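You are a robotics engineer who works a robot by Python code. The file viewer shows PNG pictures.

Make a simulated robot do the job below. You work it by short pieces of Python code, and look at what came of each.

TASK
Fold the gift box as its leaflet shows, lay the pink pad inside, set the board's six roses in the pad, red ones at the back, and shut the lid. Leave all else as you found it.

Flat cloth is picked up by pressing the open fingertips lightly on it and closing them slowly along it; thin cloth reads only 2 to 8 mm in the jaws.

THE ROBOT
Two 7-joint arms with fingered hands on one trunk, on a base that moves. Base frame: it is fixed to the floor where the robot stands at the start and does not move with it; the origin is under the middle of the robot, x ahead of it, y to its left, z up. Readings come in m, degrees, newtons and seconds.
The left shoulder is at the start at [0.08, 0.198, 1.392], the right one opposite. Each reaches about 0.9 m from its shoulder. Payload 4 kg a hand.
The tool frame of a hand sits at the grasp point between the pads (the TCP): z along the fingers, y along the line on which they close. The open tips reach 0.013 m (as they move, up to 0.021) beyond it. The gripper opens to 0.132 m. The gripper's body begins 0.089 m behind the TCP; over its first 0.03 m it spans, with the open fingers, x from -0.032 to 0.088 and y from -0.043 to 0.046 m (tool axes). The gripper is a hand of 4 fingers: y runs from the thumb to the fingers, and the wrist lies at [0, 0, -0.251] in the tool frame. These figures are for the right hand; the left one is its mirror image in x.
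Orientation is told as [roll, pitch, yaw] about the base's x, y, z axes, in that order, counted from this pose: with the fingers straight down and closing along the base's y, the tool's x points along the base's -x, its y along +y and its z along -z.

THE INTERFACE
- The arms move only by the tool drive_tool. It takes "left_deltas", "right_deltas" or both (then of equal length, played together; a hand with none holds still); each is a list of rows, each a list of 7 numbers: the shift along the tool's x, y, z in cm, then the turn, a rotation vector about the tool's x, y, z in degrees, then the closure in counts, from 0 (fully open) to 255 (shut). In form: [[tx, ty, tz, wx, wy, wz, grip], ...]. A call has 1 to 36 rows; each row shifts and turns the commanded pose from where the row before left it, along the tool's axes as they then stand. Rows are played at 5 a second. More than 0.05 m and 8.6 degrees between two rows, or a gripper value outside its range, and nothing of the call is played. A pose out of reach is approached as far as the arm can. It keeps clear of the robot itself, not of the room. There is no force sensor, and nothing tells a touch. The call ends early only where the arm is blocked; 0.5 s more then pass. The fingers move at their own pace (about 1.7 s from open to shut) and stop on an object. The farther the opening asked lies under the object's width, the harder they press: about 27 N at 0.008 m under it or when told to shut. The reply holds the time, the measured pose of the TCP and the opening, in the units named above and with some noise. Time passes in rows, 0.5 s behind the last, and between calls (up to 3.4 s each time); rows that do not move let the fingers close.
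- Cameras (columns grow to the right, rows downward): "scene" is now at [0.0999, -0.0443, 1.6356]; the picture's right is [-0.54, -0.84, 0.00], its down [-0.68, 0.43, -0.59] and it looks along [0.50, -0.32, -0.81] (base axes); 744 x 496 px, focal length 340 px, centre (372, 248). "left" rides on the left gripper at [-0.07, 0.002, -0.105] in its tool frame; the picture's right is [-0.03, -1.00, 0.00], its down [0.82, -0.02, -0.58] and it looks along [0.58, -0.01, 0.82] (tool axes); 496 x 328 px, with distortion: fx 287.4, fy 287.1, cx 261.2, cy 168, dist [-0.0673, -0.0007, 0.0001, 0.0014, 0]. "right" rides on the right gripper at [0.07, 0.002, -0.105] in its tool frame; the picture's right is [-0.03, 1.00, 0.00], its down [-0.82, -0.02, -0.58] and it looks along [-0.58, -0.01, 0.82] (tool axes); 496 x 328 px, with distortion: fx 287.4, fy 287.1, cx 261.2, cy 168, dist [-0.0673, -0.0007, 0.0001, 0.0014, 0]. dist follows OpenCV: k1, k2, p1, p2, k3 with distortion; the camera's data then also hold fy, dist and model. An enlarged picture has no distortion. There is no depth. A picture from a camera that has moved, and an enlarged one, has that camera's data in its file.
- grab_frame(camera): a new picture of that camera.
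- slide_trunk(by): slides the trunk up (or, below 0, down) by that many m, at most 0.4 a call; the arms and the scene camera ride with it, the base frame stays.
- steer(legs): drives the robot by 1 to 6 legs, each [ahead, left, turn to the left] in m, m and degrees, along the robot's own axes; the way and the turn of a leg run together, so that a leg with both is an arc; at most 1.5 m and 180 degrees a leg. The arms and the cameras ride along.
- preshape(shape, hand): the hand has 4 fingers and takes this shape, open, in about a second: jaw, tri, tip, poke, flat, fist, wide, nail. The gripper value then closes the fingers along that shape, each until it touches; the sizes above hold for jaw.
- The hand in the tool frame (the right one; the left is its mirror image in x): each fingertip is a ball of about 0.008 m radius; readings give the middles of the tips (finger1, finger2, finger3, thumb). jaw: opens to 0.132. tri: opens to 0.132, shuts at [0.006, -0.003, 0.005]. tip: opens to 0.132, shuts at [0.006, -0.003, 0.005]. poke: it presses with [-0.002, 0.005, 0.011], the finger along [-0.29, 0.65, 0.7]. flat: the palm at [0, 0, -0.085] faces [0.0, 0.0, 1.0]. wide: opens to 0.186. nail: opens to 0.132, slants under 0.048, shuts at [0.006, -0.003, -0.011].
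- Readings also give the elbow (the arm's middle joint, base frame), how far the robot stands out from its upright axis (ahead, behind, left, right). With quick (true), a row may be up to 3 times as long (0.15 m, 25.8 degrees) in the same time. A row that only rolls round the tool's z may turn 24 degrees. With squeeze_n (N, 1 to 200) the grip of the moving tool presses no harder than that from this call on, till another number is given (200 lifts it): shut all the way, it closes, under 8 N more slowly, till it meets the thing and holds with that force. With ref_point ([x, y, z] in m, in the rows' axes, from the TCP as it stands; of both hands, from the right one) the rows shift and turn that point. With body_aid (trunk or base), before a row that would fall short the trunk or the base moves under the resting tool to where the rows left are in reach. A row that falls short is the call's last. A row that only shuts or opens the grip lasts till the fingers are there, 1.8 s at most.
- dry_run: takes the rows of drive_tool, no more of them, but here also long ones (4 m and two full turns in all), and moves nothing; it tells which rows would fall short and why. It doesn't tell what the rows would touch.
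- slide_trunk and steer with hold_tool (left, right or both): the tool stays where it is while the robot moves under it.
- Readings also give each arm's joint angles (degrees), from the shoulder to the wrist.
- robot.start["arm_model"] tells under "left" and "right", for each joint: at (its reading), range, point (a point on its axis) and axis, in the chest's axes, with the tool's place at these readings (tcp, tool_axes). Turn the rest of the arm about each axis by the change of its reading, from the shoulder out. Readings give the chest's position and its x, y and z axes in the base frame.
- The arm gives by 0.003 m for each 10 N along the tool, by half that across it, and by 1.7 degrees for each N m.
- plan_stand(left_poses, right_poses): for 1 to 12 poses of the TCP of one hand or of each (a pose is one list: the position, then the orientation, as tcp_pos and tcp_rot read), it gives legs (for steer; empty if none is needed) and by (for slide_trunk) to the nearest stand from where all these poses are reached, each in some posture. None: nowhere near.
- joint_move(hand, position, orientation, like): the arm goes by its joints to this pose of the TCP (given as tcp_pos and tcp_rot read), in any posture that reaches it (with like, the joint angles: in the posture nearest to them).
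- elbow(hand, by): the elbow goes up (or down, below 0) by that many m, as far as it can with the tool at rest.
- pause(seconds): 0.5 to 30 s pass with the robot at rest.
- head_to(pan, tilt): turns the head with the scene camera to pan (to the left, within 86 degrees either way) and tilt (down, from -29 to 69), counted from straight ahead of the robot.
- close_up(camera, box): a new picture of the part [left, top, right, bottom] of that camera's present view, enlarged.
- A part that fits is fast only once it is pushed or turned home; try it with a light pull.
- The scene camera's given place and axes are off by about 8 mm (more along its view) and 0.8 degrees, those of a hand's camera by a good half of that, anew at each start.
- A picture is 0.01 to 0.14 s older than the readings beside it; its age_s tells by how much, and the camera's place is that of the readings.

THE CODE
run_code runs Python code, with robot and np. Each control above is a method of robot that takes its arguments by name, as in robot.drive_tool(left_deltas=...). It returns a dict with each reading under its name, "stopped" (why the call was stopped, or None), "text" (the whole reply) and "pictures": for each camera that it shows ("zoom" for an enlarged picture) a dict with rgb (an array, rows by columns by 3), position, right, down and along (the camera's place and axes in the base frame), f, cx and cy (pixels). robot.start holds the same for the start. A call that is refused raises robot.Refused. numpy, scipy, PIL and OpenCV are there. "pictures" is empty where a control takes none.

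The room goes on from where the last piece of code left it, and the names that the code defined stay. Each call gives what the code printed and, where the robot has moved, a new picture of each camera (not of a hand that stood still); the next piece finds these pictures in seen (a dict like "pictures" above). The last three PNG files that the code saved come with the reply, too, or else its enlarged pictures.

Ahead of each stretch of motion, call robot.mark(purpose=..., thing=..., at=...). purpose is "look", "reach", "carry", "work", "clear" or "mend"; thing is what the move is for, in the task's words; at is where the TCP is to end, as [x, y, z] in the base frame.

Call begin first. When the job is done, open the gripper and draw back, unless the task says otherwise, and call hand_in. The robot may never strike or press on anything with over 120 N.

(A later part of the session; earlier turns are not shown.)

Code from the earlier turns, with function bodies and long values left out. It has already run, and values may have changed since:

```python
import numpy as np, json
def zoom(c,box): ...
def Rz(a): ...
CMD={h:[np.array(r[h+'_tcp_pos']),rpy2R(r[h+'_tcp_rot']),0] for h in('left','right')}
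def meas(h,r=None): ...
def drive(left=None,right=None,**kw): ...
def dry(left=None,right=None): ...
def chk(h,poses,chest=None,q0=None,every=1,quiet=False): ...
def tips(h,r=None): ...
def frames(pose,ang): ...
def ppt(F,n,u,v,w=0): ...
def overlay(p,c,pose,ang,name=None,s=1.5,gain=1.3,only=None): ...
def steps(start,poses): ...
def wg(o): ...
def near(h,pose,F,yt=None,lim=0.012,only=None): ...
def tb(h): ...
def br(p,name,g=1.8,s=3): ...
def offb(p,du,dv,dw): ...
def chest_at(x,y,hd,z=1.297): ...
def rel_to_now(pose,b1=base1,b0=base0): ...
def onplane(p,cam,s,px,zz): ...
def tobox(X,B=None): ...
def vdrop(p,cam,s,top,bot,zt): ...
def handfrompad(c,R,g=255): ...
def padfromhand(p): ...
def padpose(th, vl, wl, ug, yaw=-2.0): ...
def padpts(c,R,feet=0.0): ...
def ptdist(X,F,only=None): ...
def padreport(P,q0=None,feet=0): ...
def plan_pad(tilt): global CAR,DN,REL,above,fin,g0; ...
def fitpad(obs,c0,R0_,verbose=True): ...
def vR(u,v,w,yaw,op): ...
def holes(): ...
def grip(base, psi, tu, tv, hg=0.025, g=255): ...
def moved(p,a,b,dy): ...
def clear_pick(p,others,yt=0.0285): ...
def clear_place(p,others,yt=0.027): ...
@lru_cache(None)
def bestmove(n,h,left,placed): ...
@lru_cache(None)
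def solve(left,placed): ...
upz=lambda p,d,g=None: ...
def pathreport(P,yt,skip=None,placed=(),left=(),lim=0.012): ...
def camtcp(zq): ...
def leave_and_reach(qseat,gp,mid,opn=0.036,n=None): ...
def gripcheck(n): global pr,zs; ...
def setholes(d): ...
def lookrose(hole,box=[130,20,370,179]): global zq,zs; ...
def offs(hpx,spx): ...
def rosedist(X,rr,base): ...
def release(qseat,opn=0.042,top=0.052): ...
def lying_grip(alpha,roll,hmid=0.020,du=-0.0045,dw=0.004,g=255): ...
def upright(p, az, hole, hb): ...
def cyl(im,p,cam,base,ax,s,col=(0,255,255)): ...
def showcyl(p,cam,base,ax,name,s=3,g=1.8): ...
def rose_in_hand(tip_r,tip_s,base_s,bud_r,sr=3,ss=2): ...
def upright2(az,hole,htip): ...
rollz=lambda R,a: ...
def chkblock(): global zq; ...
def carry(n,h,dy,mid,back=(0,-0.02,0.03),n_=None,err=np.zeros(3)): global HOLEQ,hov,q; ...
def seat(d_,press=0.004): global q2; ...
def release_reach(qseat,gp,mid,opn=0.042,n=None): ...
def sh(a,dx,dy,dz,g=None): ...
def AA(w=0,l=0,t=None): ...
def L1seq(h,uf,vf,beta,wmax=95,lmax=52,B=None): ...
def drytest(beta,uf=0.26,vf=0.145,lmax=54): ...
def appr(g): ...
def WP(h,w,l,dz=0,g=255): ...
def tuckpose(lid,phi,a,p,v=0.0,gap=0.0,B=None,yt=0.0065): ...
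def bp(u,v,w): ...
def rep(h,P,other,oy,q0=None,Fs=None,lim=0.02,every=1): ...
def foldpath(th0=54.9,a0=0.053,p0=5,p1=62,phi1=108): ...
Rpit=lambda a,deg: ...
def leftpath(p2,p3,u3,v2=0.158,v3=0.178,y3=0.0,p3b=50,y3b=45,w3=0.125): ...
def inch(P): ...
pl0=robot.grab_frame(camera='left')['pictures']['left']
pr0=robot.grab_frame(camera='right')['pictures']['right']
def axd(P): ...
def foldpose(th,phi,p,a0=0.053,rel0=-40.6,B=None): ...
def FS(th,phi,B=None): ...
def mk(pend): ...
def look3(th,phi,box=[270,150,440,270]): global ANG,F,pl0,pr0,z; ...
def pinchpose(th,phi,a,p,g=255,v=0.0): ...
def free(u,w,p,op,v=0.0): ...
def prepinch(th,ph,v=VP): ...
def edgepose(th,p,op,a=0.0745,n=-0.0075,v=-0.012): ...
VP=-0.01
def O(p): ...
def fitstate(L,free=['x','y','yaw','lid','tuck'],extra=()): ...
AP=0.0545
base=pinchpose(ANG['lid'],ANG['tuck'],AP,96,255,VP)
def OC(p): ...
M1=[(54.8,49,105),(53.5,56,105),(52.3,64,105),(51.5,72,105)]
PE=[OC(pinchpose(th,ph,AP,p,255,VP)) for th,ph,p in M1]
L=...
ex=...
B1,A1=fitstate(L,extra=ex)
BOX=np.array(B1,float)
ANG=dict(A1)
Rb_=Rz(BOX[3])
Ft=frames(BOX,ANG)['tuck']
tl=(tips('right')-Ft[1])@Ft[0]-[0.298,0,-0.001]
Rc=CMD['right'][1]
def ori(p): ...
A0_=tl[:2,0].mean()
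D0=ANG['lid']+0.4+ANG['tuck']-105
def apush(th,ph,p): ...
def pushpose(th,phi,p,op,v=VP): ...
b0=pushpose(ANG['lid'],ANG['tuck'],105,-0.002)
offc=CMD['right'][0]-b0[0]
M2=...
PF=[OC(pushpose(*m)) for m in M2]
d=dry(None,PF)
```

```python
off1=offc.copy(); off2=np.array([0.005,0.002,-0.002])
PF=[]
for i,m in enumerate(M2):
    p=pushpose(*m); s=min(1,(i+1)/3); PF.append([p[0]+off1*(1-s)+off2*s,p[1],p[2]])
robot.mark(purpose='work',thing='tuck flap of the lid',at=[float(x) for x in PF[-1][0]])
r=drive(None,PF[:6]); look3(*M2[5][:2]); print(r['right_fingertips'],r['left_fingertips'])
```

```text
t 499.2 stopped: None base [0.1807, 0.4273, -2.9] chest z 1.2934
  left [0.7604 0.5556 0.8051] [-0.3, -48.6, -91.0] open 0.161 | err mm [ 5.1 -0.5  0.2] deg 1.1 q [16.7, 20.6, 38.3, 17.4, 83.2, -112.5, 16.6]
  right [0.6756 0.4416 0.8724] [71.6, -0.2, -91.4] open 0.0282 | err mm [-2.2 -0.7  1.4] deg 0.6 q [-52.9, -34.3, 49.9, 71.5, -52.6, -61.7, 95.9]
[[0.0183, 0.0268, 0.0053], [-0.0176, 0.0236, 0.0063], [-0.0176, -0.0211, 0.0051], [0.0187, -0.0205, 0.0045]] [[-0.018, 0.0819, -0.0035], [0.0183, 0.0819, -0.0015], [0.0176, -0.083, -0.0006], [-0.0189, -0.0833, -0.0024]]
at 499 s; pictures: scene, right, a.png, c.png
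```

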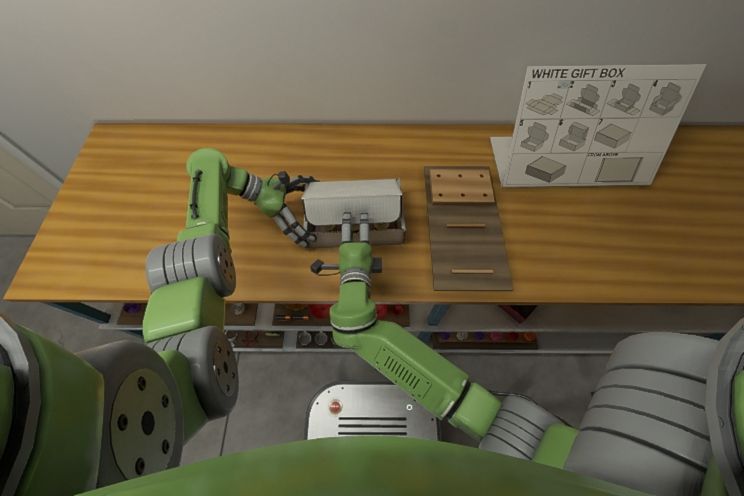

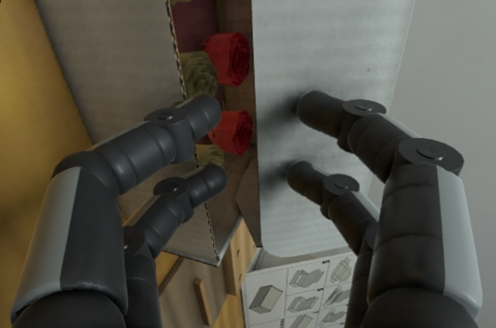

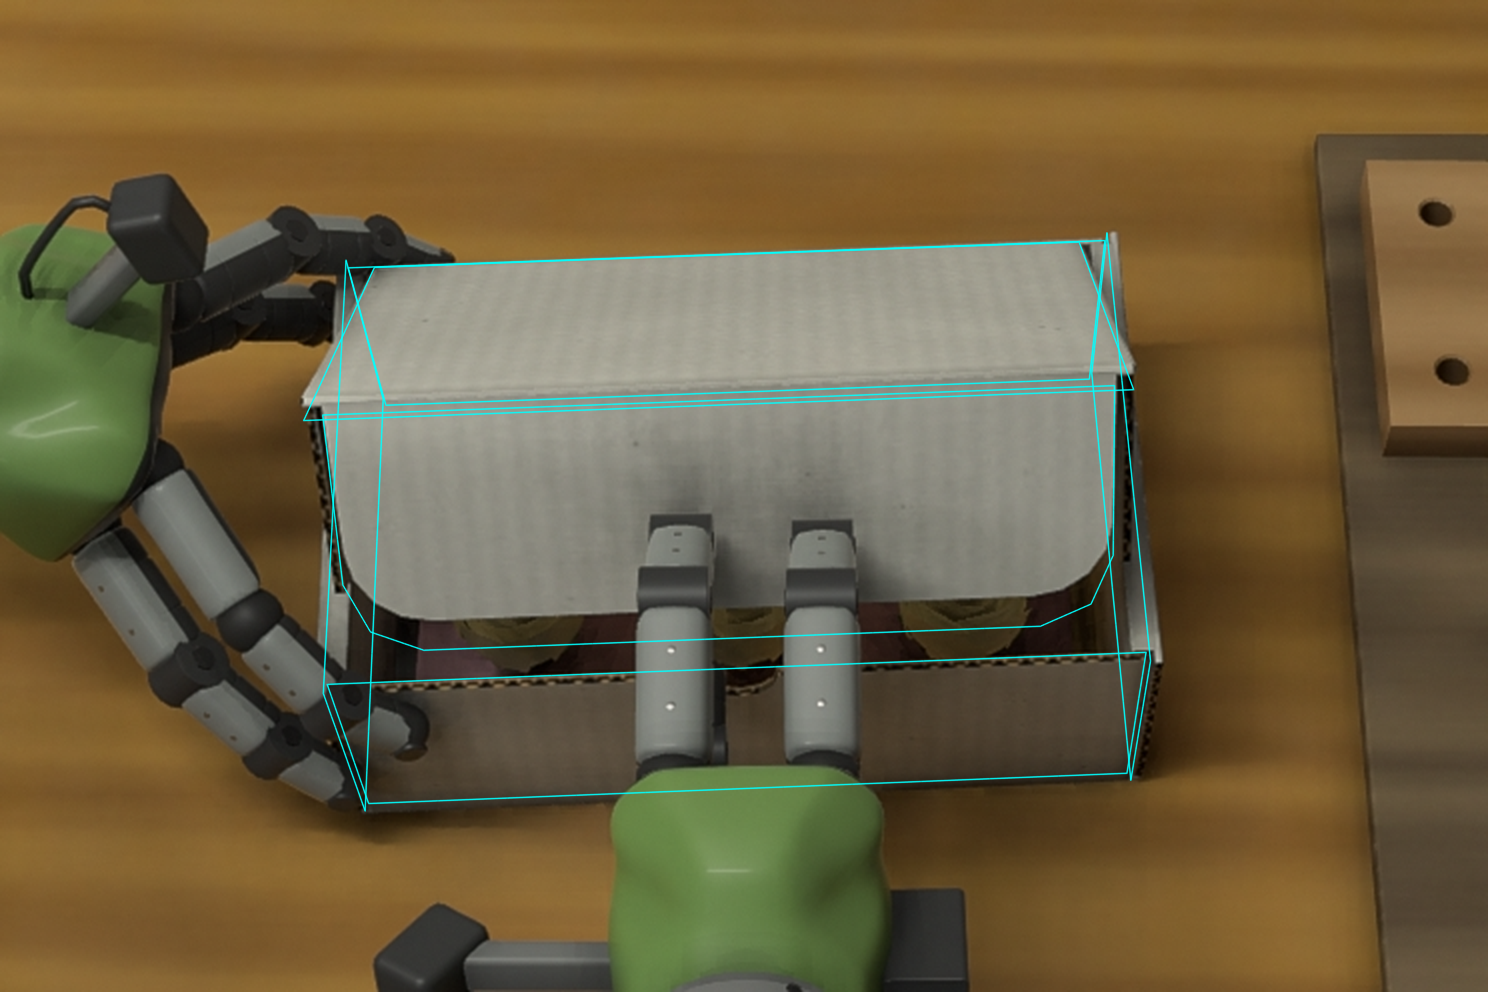

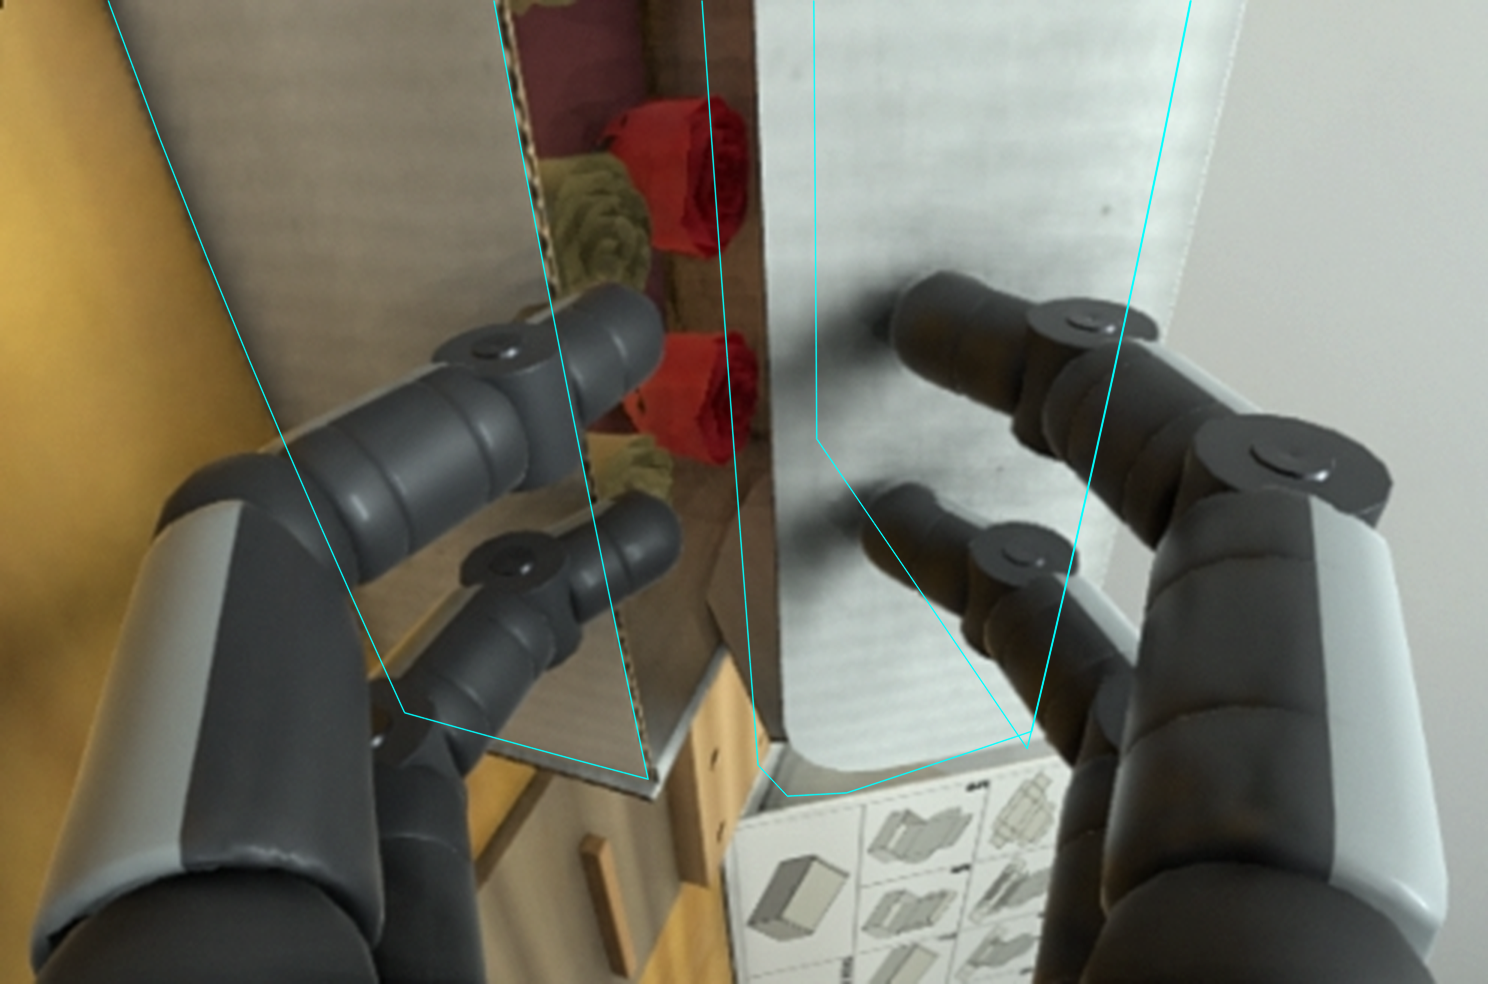

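```python
L=[('sb',(1114,234)),('sf',(1160,662)),('cl',(304,402)),('cr',(1133,371)),('te',(450,620)),('te',(980,599)),('hi',(500,262)),('hi',(1000,242)),('ft',(450,686)),('ft',(1000,663)),('fb',(450,808)),('fb',(1000,786))]
ex=[(pr0,'right',(756/3,60/3),'tuck',(0.366,0.085),(0.366,-0.085)),(pr0,'right',(780/3,680/3),'tuck',(0.366,0.085),(0.366,-0.085))]
def restate(L,ex,p,op):
    global BOX,ANG,Rb_,A0_,D0,offc,tl
    B1,A1=fitstate(L,extra=ex)
    BOX=np.array(B1,float); ANG=dict(A1); Rb_=Rz(BOX[3]); Ft=frames(BOX,ANG)['tuck']; tl=(tips('right')-Ft[1])@Ft[0]-[0.298,0,-0.001]; print(tl)
    A0_=tl[:2,0].mean(); D0=ANG['lid']+0.4+ANG['tuck']-p
    b0=pushpose(ANG['lid'],ANG['tuck'],p,op); offc=CMD['right'][0]-b0[0]; print('offc',np.round(offc*1000,1),'tip',np.round(tobox(ppt(frames(BOX,ANG),'tuck',0.366,0,-0.001)),4),'front top',np.round(tobox(ppt(frames(BOX,ANG),'front',-0.149,0,-0.001)),4))
restate(L,ex,71,0.026)
M3=[(52.3,99,65,0.026),(54,102.5,59,0.026),(56.3,105.5,54,0.026),(58.5,107,51,0.026)]
PF=[OC(pushpose(*m)) for m in M3]; steps(CMD['right'],PF)
for m,X in zip(M3,PF):
    Fi=FS(*m[:2]); print(m[:3],'a %.4f'%apush(*m[:3]),'tip',np.round(tobox(ppt(Fi,'tuck',0.366,0,-0.001)),4)[[0,2]],{k:v[0] for k,v in near('right',X,Fi,0.021,0.02,['front','lid']).items()})
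```

```text
{'x': np.float64(760.4), 'y': np.float64(449.2), 'yaw': np.float64(0.0), 'lid': np.float64(50.7), 'tuck': np.float64(97.1)} res mm [-0.5 -0.  -0.8  0.1  0.5 -1.3  1.5 -1.4 -0.5 -0.5 -0.1 -0.5  0.1 -0.1 -0.3 -0.  -1.3 -0.8]
[[ 0.0433  0.0105 -0.0098]
 [ 0.0466 -0.0254 -0.0089]
 [ 0.0903 -0.0251  0.0002]
 [ 0.0895  0.0112  0.0004]]
offc [-1.5  2.9 -4.3] tip [-0.0755 -0.      0.1081] front top [-0.075  0.     0.072]
max step cm 0.4 deg 6.0
(52.3, 99, 65) a 0.0436 tip [-0.0745  0.1028] {'front': 10}
(54, 102.5, 59) a 0.0421 tip [-0.0715  0.0966] {'front': 10}
(56.3, 105.5, 54) a 0.0406 tip [-0.069   0.0895] {'front': 11}
(58.5, 107, 51) a 0.0397 tip [-0.0678  0.0835] {'front': 12}
at 499 s; pictures: none, as the robot has not moved
```

```python
d=dry(None,PF)
r=drive(None,PF); look3(*M3[-1][:2]); print(r['right_fingertips'],r['left_fingertips'])
```

```text
every row is in reach
right fingertips at the last pose, as now bent (base frame): [[0.693, 0.46, 0.873], [0.691, 0.424, 0.869], [0.662, 0.424, 0.836], [0.663, 0.46, 0.835]]
t 500.5 stopped: None base [0.1807, 0.4273, -2.9] chest z 1.2934
  left [0.7604 0.5554 0.8051] [-0.3, -48.6, -91.1] open 0.161 | err mm [ 5.1 -0.7  0.2] deg 1.0 q [16.7, 20.5, 38.4, 17.5, 83.2, -112.5, 16.7]
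  right [0.672  0.4419 0.8577] [51.3, -0.4, -91.2] open 0.0253 | err mm [-1.7 -0.5  0.7] deg 0.5 q [-47.4, -36.3, 61.9, 69.5, -20.2, -71.8, 74.7]
[[0.0175, 0.0201, 0.0049], [-0.0179, 0.0209, 0.0051], [-0.0176, -0.0211, 0.0051], [0.0187, -0.0205, 0.0045]] [[-0.018, 0.0819, -0.0035], [0.0182, 0.082, -0.0002], [0.0179, -0.0841, -0.0011], [-0.0189, -0.0833, -0.0024]]
at 501 s; pictures: scene, right, a.png, c.png
```

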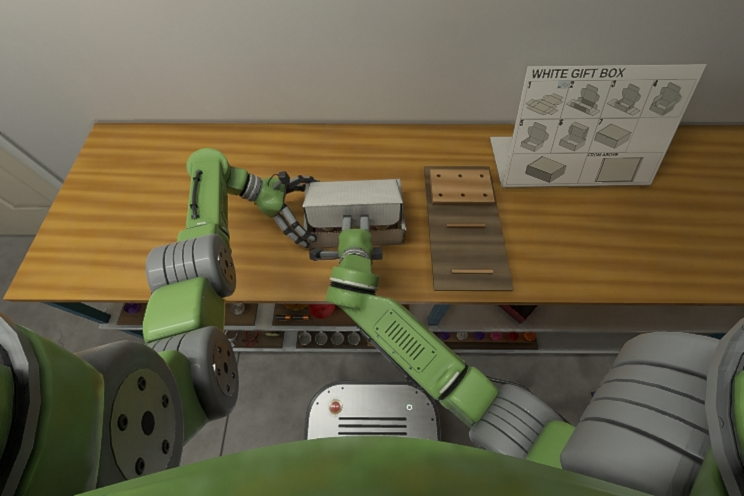

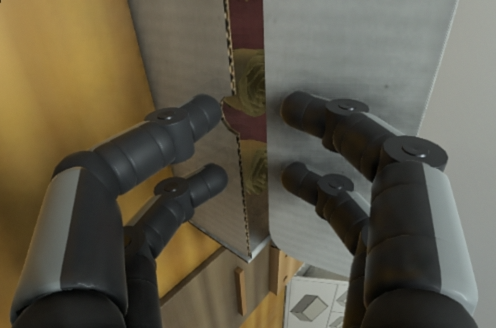

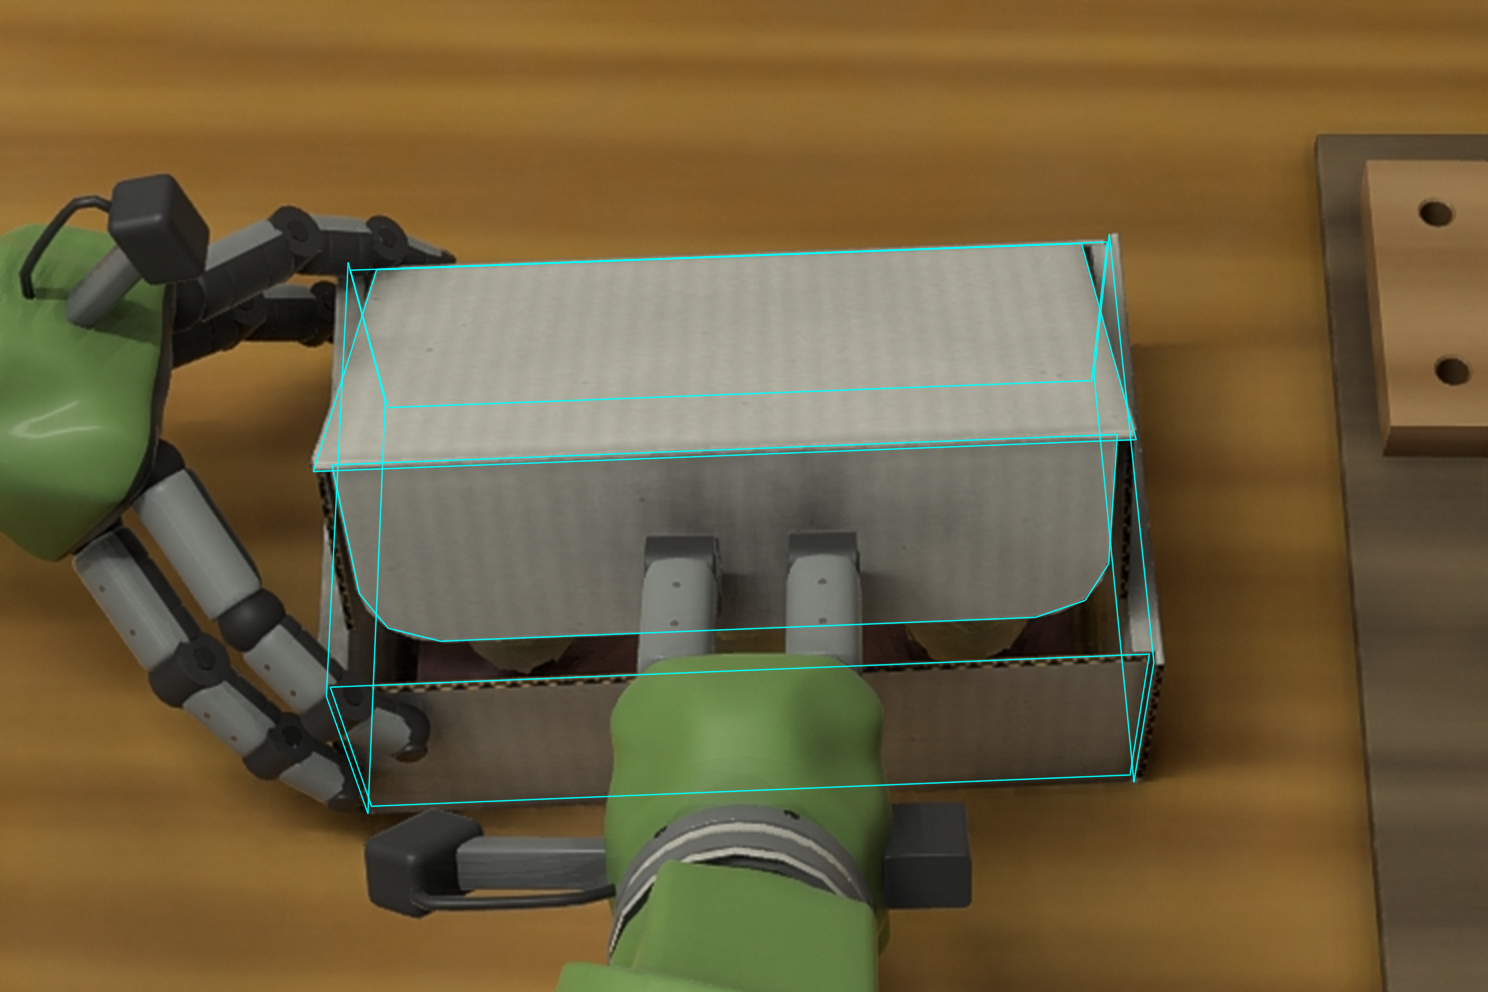

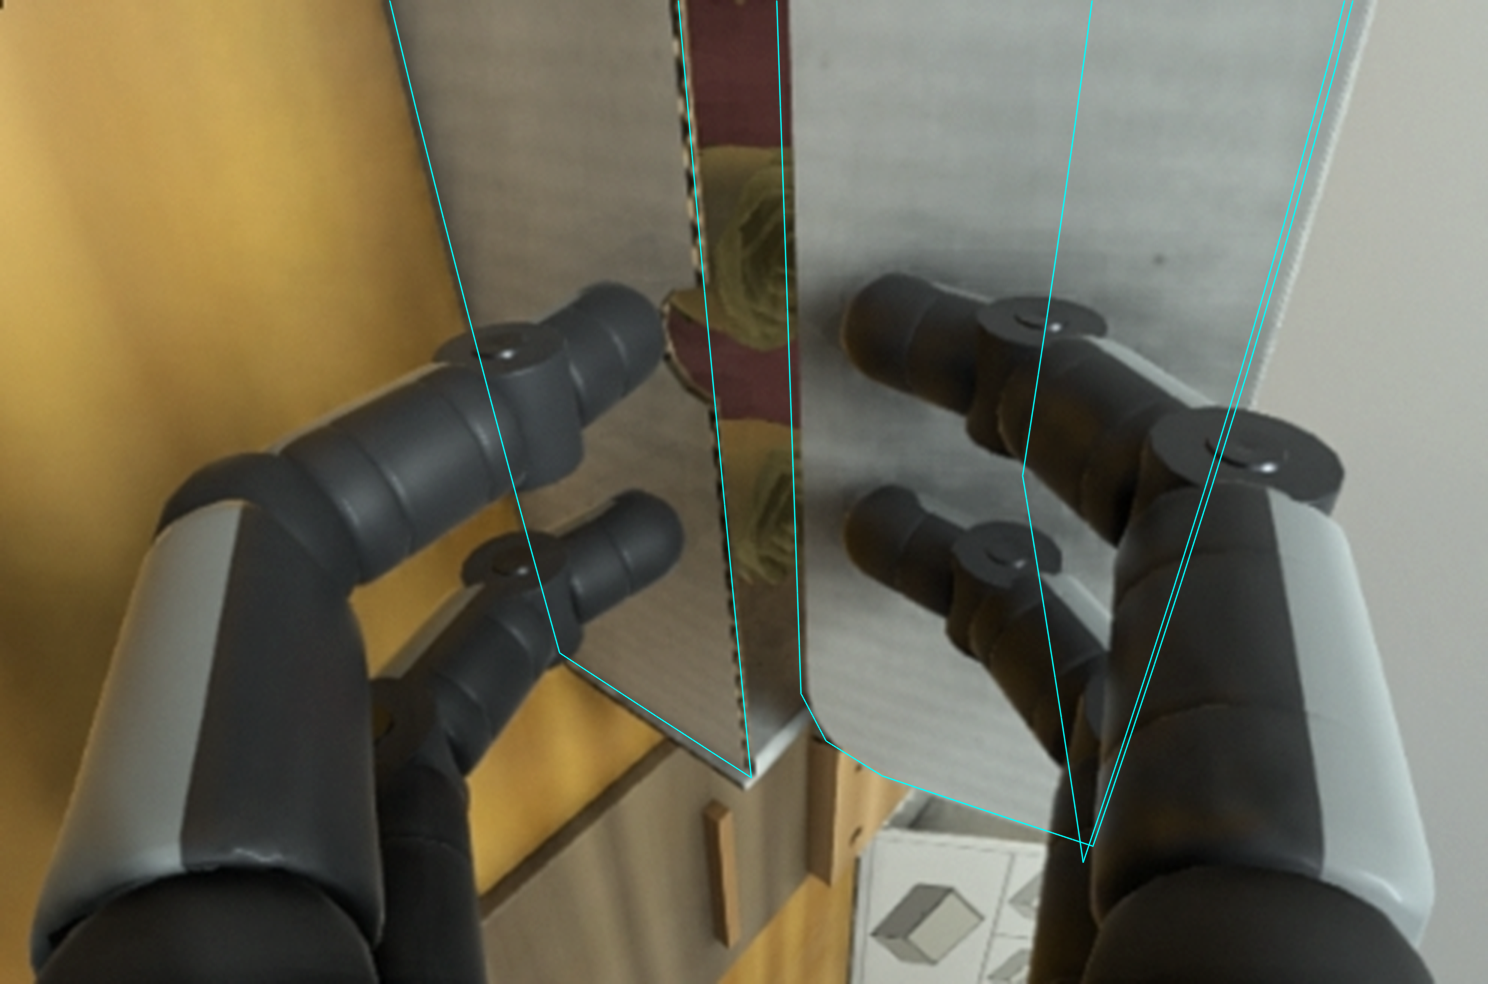

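```python
M4=[(61.3,106.7,50,0.026),(64.2,105.8,50,0.026),(67,104.8,50,0.026),(69.5,103.6,50,0.026)]
PF=[OC(pushpose(*m)) for m in M4]; steps(CMD['right'],PF)
for m,X in zip(M4,PF):
    Fi=FS(*m[:2]); print(m[:3],'a %.4f'%apush(*m[:3]),'tip',np.round(tobox(ppt(Fi,'tuck',0.366,0,-0.001)),4)[[0,2]],{k:v for k,v in near('right',X,Fi,0.021,0.02,['front','lid']).items()},{k:v[0] for k,v in near('left',meas('left')+(255,),Fi,0.083,0.02,['tuck','lid']).items()})
d=dry(None,PF)
robot.mark(purpose='work',thing='lid',at=[float(x) for x in PF[-1][0]])
r=drive(None,PF); look3(*M4[-1][:2]); print(r['right_fingertips'],r['left_fingertips'])
```

```text
max step cm 0.7 deg 1.0
(61.3, 106.7, 50) a 0.0392 tip [-0.0685  0.0766] {'front': (14, (18, -21, 4))} {'lid': -6, 'tuck': 11}
(64.2, 105.8, 50) a 0.0389 tip [-0.0696  0.0694] {'front': (15, (-18, 21, 4))} {'lid': -6, 'tuck': 7}
(67, 104.8, 50) a 0.0387 tip [-0.0704  0.0625] {'front': (8, (-18, 21, 4)), 'lid': (20, (18, 31, -17))} {'lid': -6, 'tuck': 5}
(69.5, 103.6, 50) a 0.0385 tip [-0.0712  0.0563] {'front': (2, (18, 21, 4)), 'lid': (19, (18, 31, -17))} {'lid': -6, 'tuck': 2}
every row is in reach
right fingertips at the last pose, as now bent (base frame): [[0.682, 0.46, 0.841], [0.682, 0.424, 0.842], [0.655, 0.425, 0.81], [0.656, 0.461, 0.809]]
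t 501.9 stopped: None base [0.1807, 0.4273, -2.9] chest z 1.2934
  left [0.761  0.556  0.8072] [-0.4, -48.6, -91.3] open 0.161 | err mm [ 5.7 -0.1  2.3] deg 0.8 q [16.7, 20.7, 38.3, 17.4, 83.2, -112.7, 16.6]
  right [0.6633 0.4421 0.8292] [50.4, -0.3, -91.2] open 0.0261 | err mm [-3.  -0.3 -1.7] deg 0.5 q [-47.9, -35.4, 59.3, 67.6, -21.7, -69.4, 76.6]
[[0.0176, 0.0228, 0.0063], [-0.0179, 0.0209, 0.0051], [-0.0176, -0.0211, 0.0051], [0.0187, -0.0205, 0.0045]] [[-0.018, 0.0819, -0.0035], [0.0182, 0.082, -0.0002], [0.0179, -0.0841, -0.0011], [-0.0189, -0.0833, -0.0024]]
at 502 s; pictures: scene, right, a.png, c.png
```

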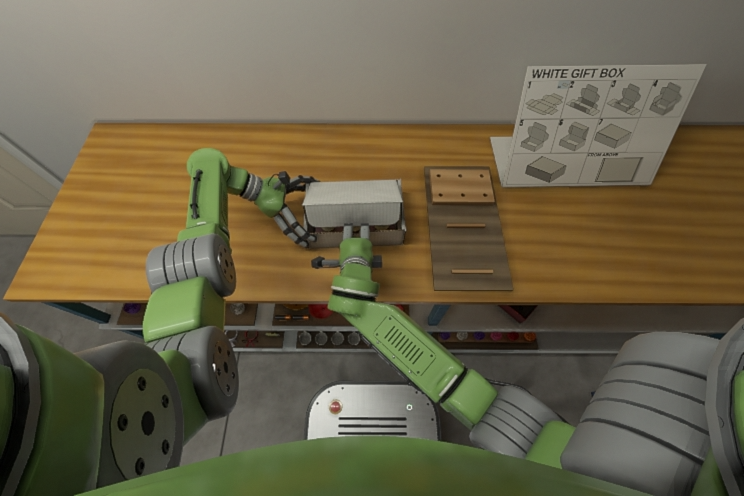

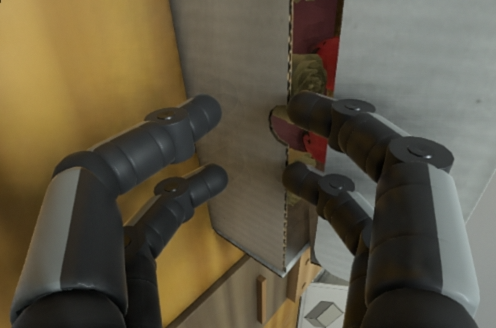

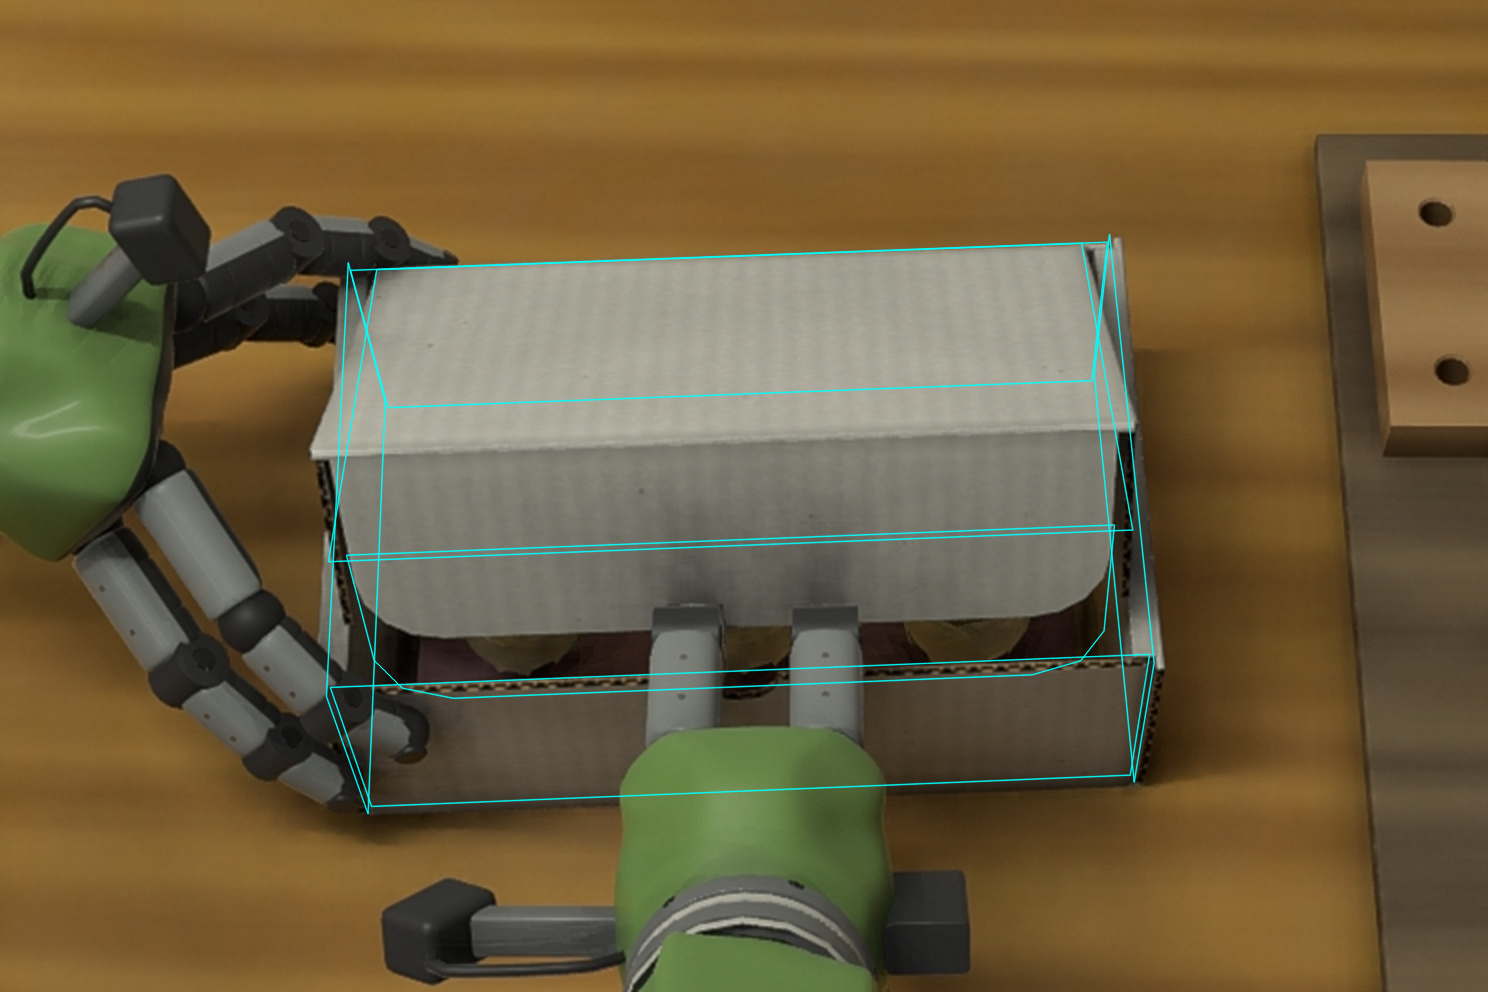

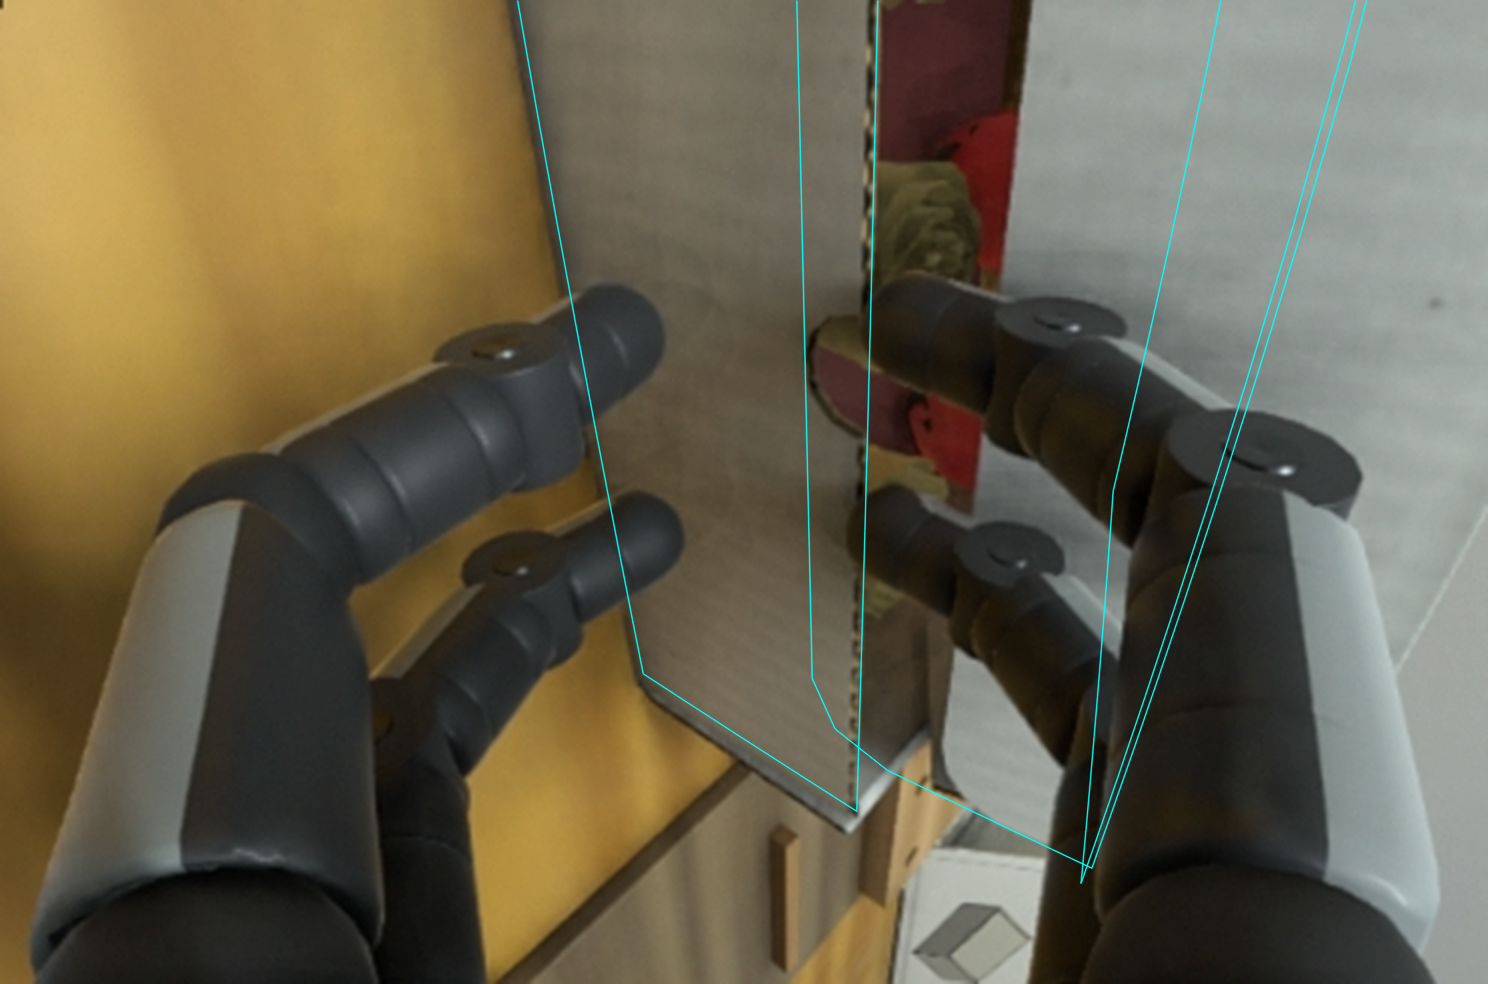

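```python
L=[('sb',(1117,239)),('sf',(1161,667)),('cl',(312,456)),('cr',(1135,428)),('te',(470,638)),('te',(980,617)),('hi',(500,263)),('hi',(1000,245)),('ft',(450,688)),('ft',(1000,667)),('fb',(450,809)),('fb',(1000,789))]
ex=[(pr0,'right',(1026/3,60/3),'tuck',(0.366,0.085),(0.366,-0.085)),(pr0,'right',(951/3,690/3),'tuck',(0.366,0.085),(0.366,-0.085)),(pr0,'right',(871/3,60/3),'front',(-0.149,0.118),(-0.149,-0.118)),(pr0,'right',(854/3,700/3),'front',(-0.149,0.118),(-0.149,-0.118))]
B1,A1=fitstate(L,extra=ex)
BOX=np.array(B1,float); ANG=dict(A1); Rb_=Rz(BOX[3]); F=frames(BOX,ANG)
print(tb('right')); print('tip',np.round(tobox(ppt(F,'tuck',0.366,0,-0.001)),4),'front top',np.round(tobox(ppt(F,'front',-0.149,0,-0.001)),4),'crease',np.round(tobox(ppt(F,'lid',0.298,0,-0.001)),4))
print(near('right',list(meas('right'))+[wg(0.026)],F,0.0215,0.02,['front','tuck','lid']))
zq=zoom('right',[240,70,390,220]); br(zq,'a.png',1.5,3)
overlay(pl0,'left',BOX,ANG,'b.png',2,gain=1.0,only=['lid','tuck','front','back','sideL','wingL'])
```

```text
{'x': np.float64(759.5), 'y': np.float64(448.6), 'yaw': np.float64(-0.2), 'lid': np.float64(56.6), 'tuck': np.float64(106.6)} res mm [-0.3 -0.4 -0.6 -0.   0.3 -0.9  1.2 -1.   0.6 -0.1 -0.3 -0.6  0.2 -0.1 -0.5 -0.3 -1.3 -1.3 -0.3  0. ]
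[[-0.0764  0.0105  0.0808]
 [-0.0792 -0.025   0.0803]
 [-0.106  -0.0244  0.0479]
 [-0.1054  0.0119  0.0486]]
tip [-0.0679  0.      0.0885] front top [-0.075 -0.     0.072] crease [-0.0486  0.      0.1537]
{'front': (1, (18, 22, 4)), 'tuck': (4, (18, 22, 4))}
at 502 s; pictures: a.png, b.png
```

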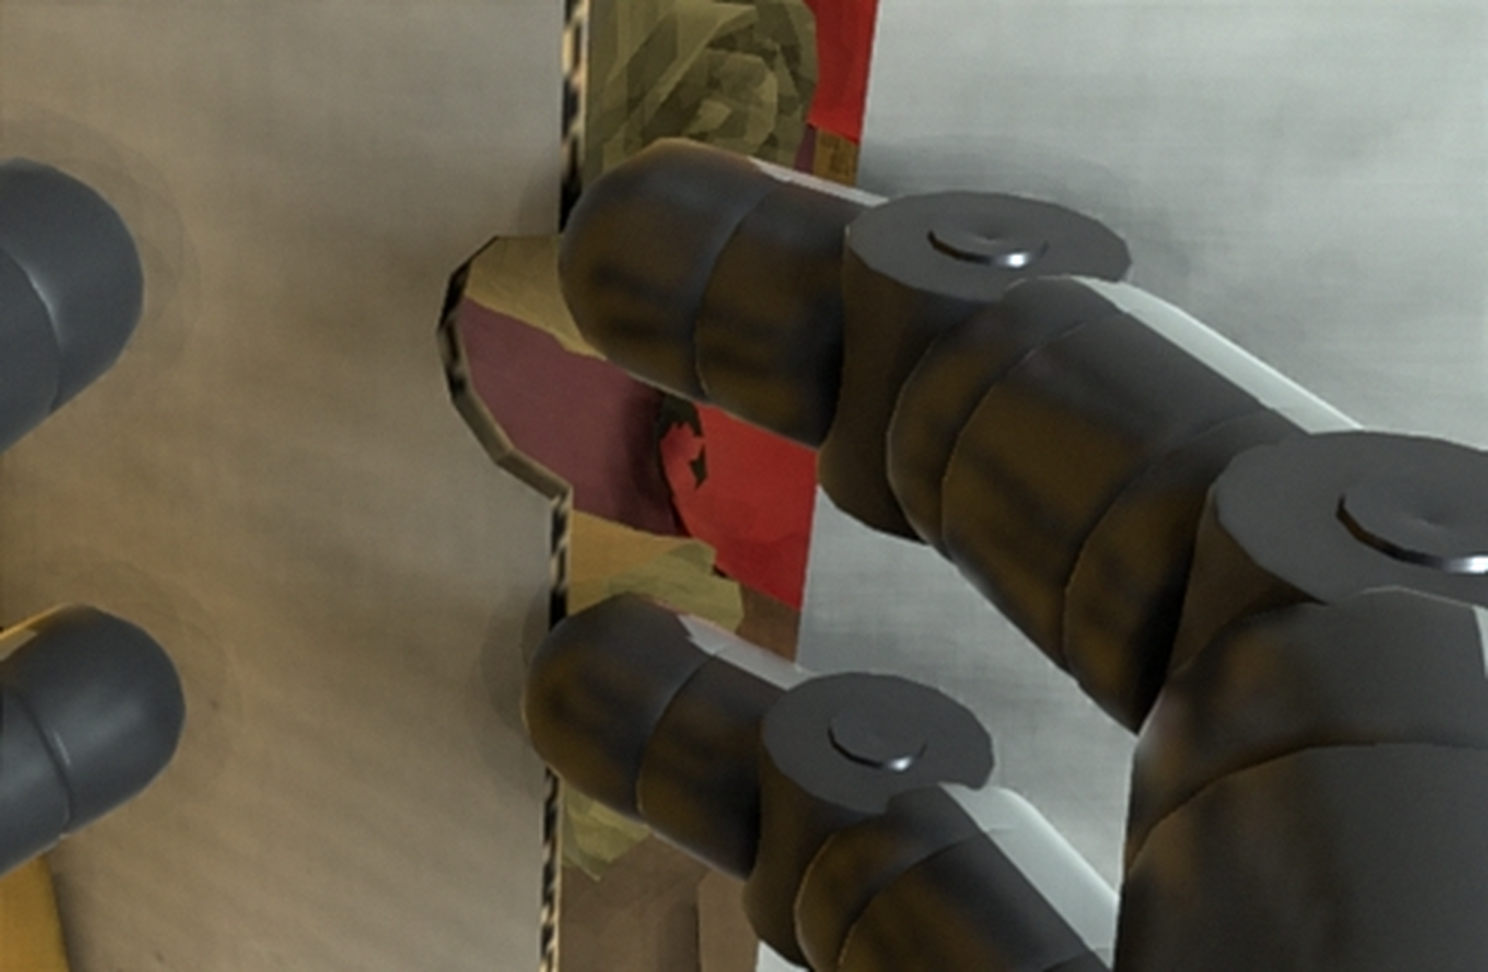

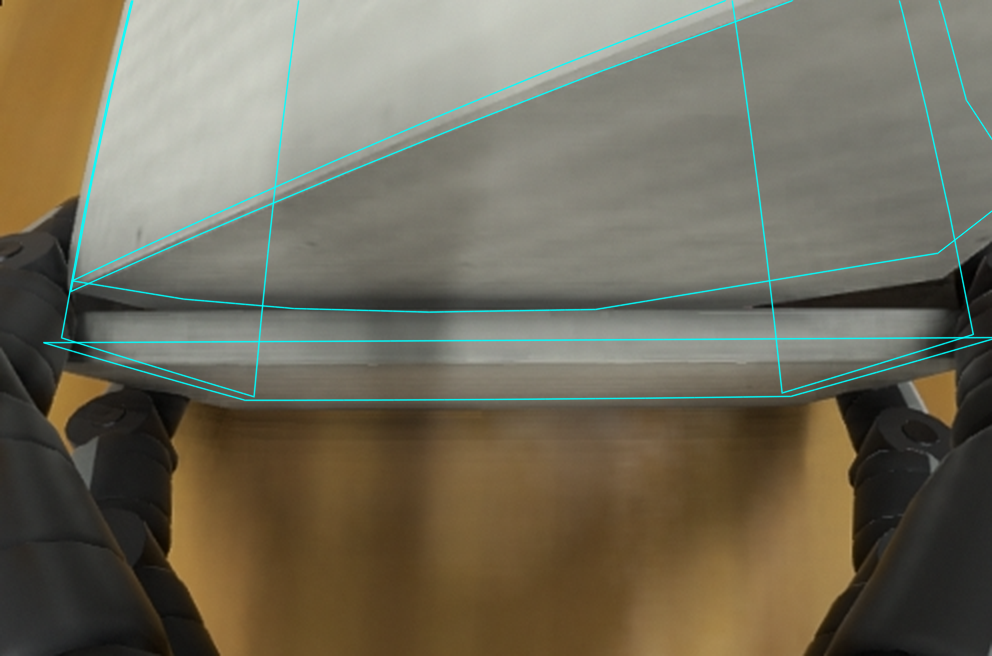

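```python
c=CMD['right']; P=[offb(c,*d) for d in((0.001,0.003,0.0015),(0.0025,0.0072,0.001),(0.003,0.0072,-0.002),(0.003,0.0072,-0.0045),(0.003,0.0072,-0.0045))]
robot.mark(purpose='mend',thing='gift box (pinned at its front rim)',at=[float(x) for x in P[-1][0]])
r=drive(None,P); print(r['right_fingertips']); print(tb('right')); look3(56.6,106.6)
zq=zoom('right',[240,70,390,220]); br(zq,'b.png',1.5,3)
```

```text
t 503.5 stopped: None base [0.1807, 0.4273, -2.9] chest z 1.2934
  left [0.7605 0.5559 0.8073] [-0.4, -48.6, -91.6] open 0.161 | err mm [ 5.2 -0.2  2.4] deg 0.6 q [16.7, 20.8, 38.2, 17.3, 83.2, -112.7, 16.5]
  right [0.6667 0.4497 0.8266] [50.6, -0.2, -91.3] open 0.0268 | err mm [-2.6  0.1  0.2] deg 0.6 q [-48.6, -33.4, 58.5, 66.1, -22.3, -69.5, 77.7]
[[0.0179, 0.0232, 0.0063], [-0.0172, 0.0224, 0.0049], [-0.0176, -0.0211, 0.0051], [0.0187, -0.0205, 0.0045]]
[[-0.0728  0.0183  0.0786]
 [-0.0751 -0.0168  0.079 ]
 [-0.1026 -0.0167  0.0452]
 [-0.1019  0.0195  0.046 ]]
at 503 s; pictures: scene, right, a.png, c.png, b.png
```

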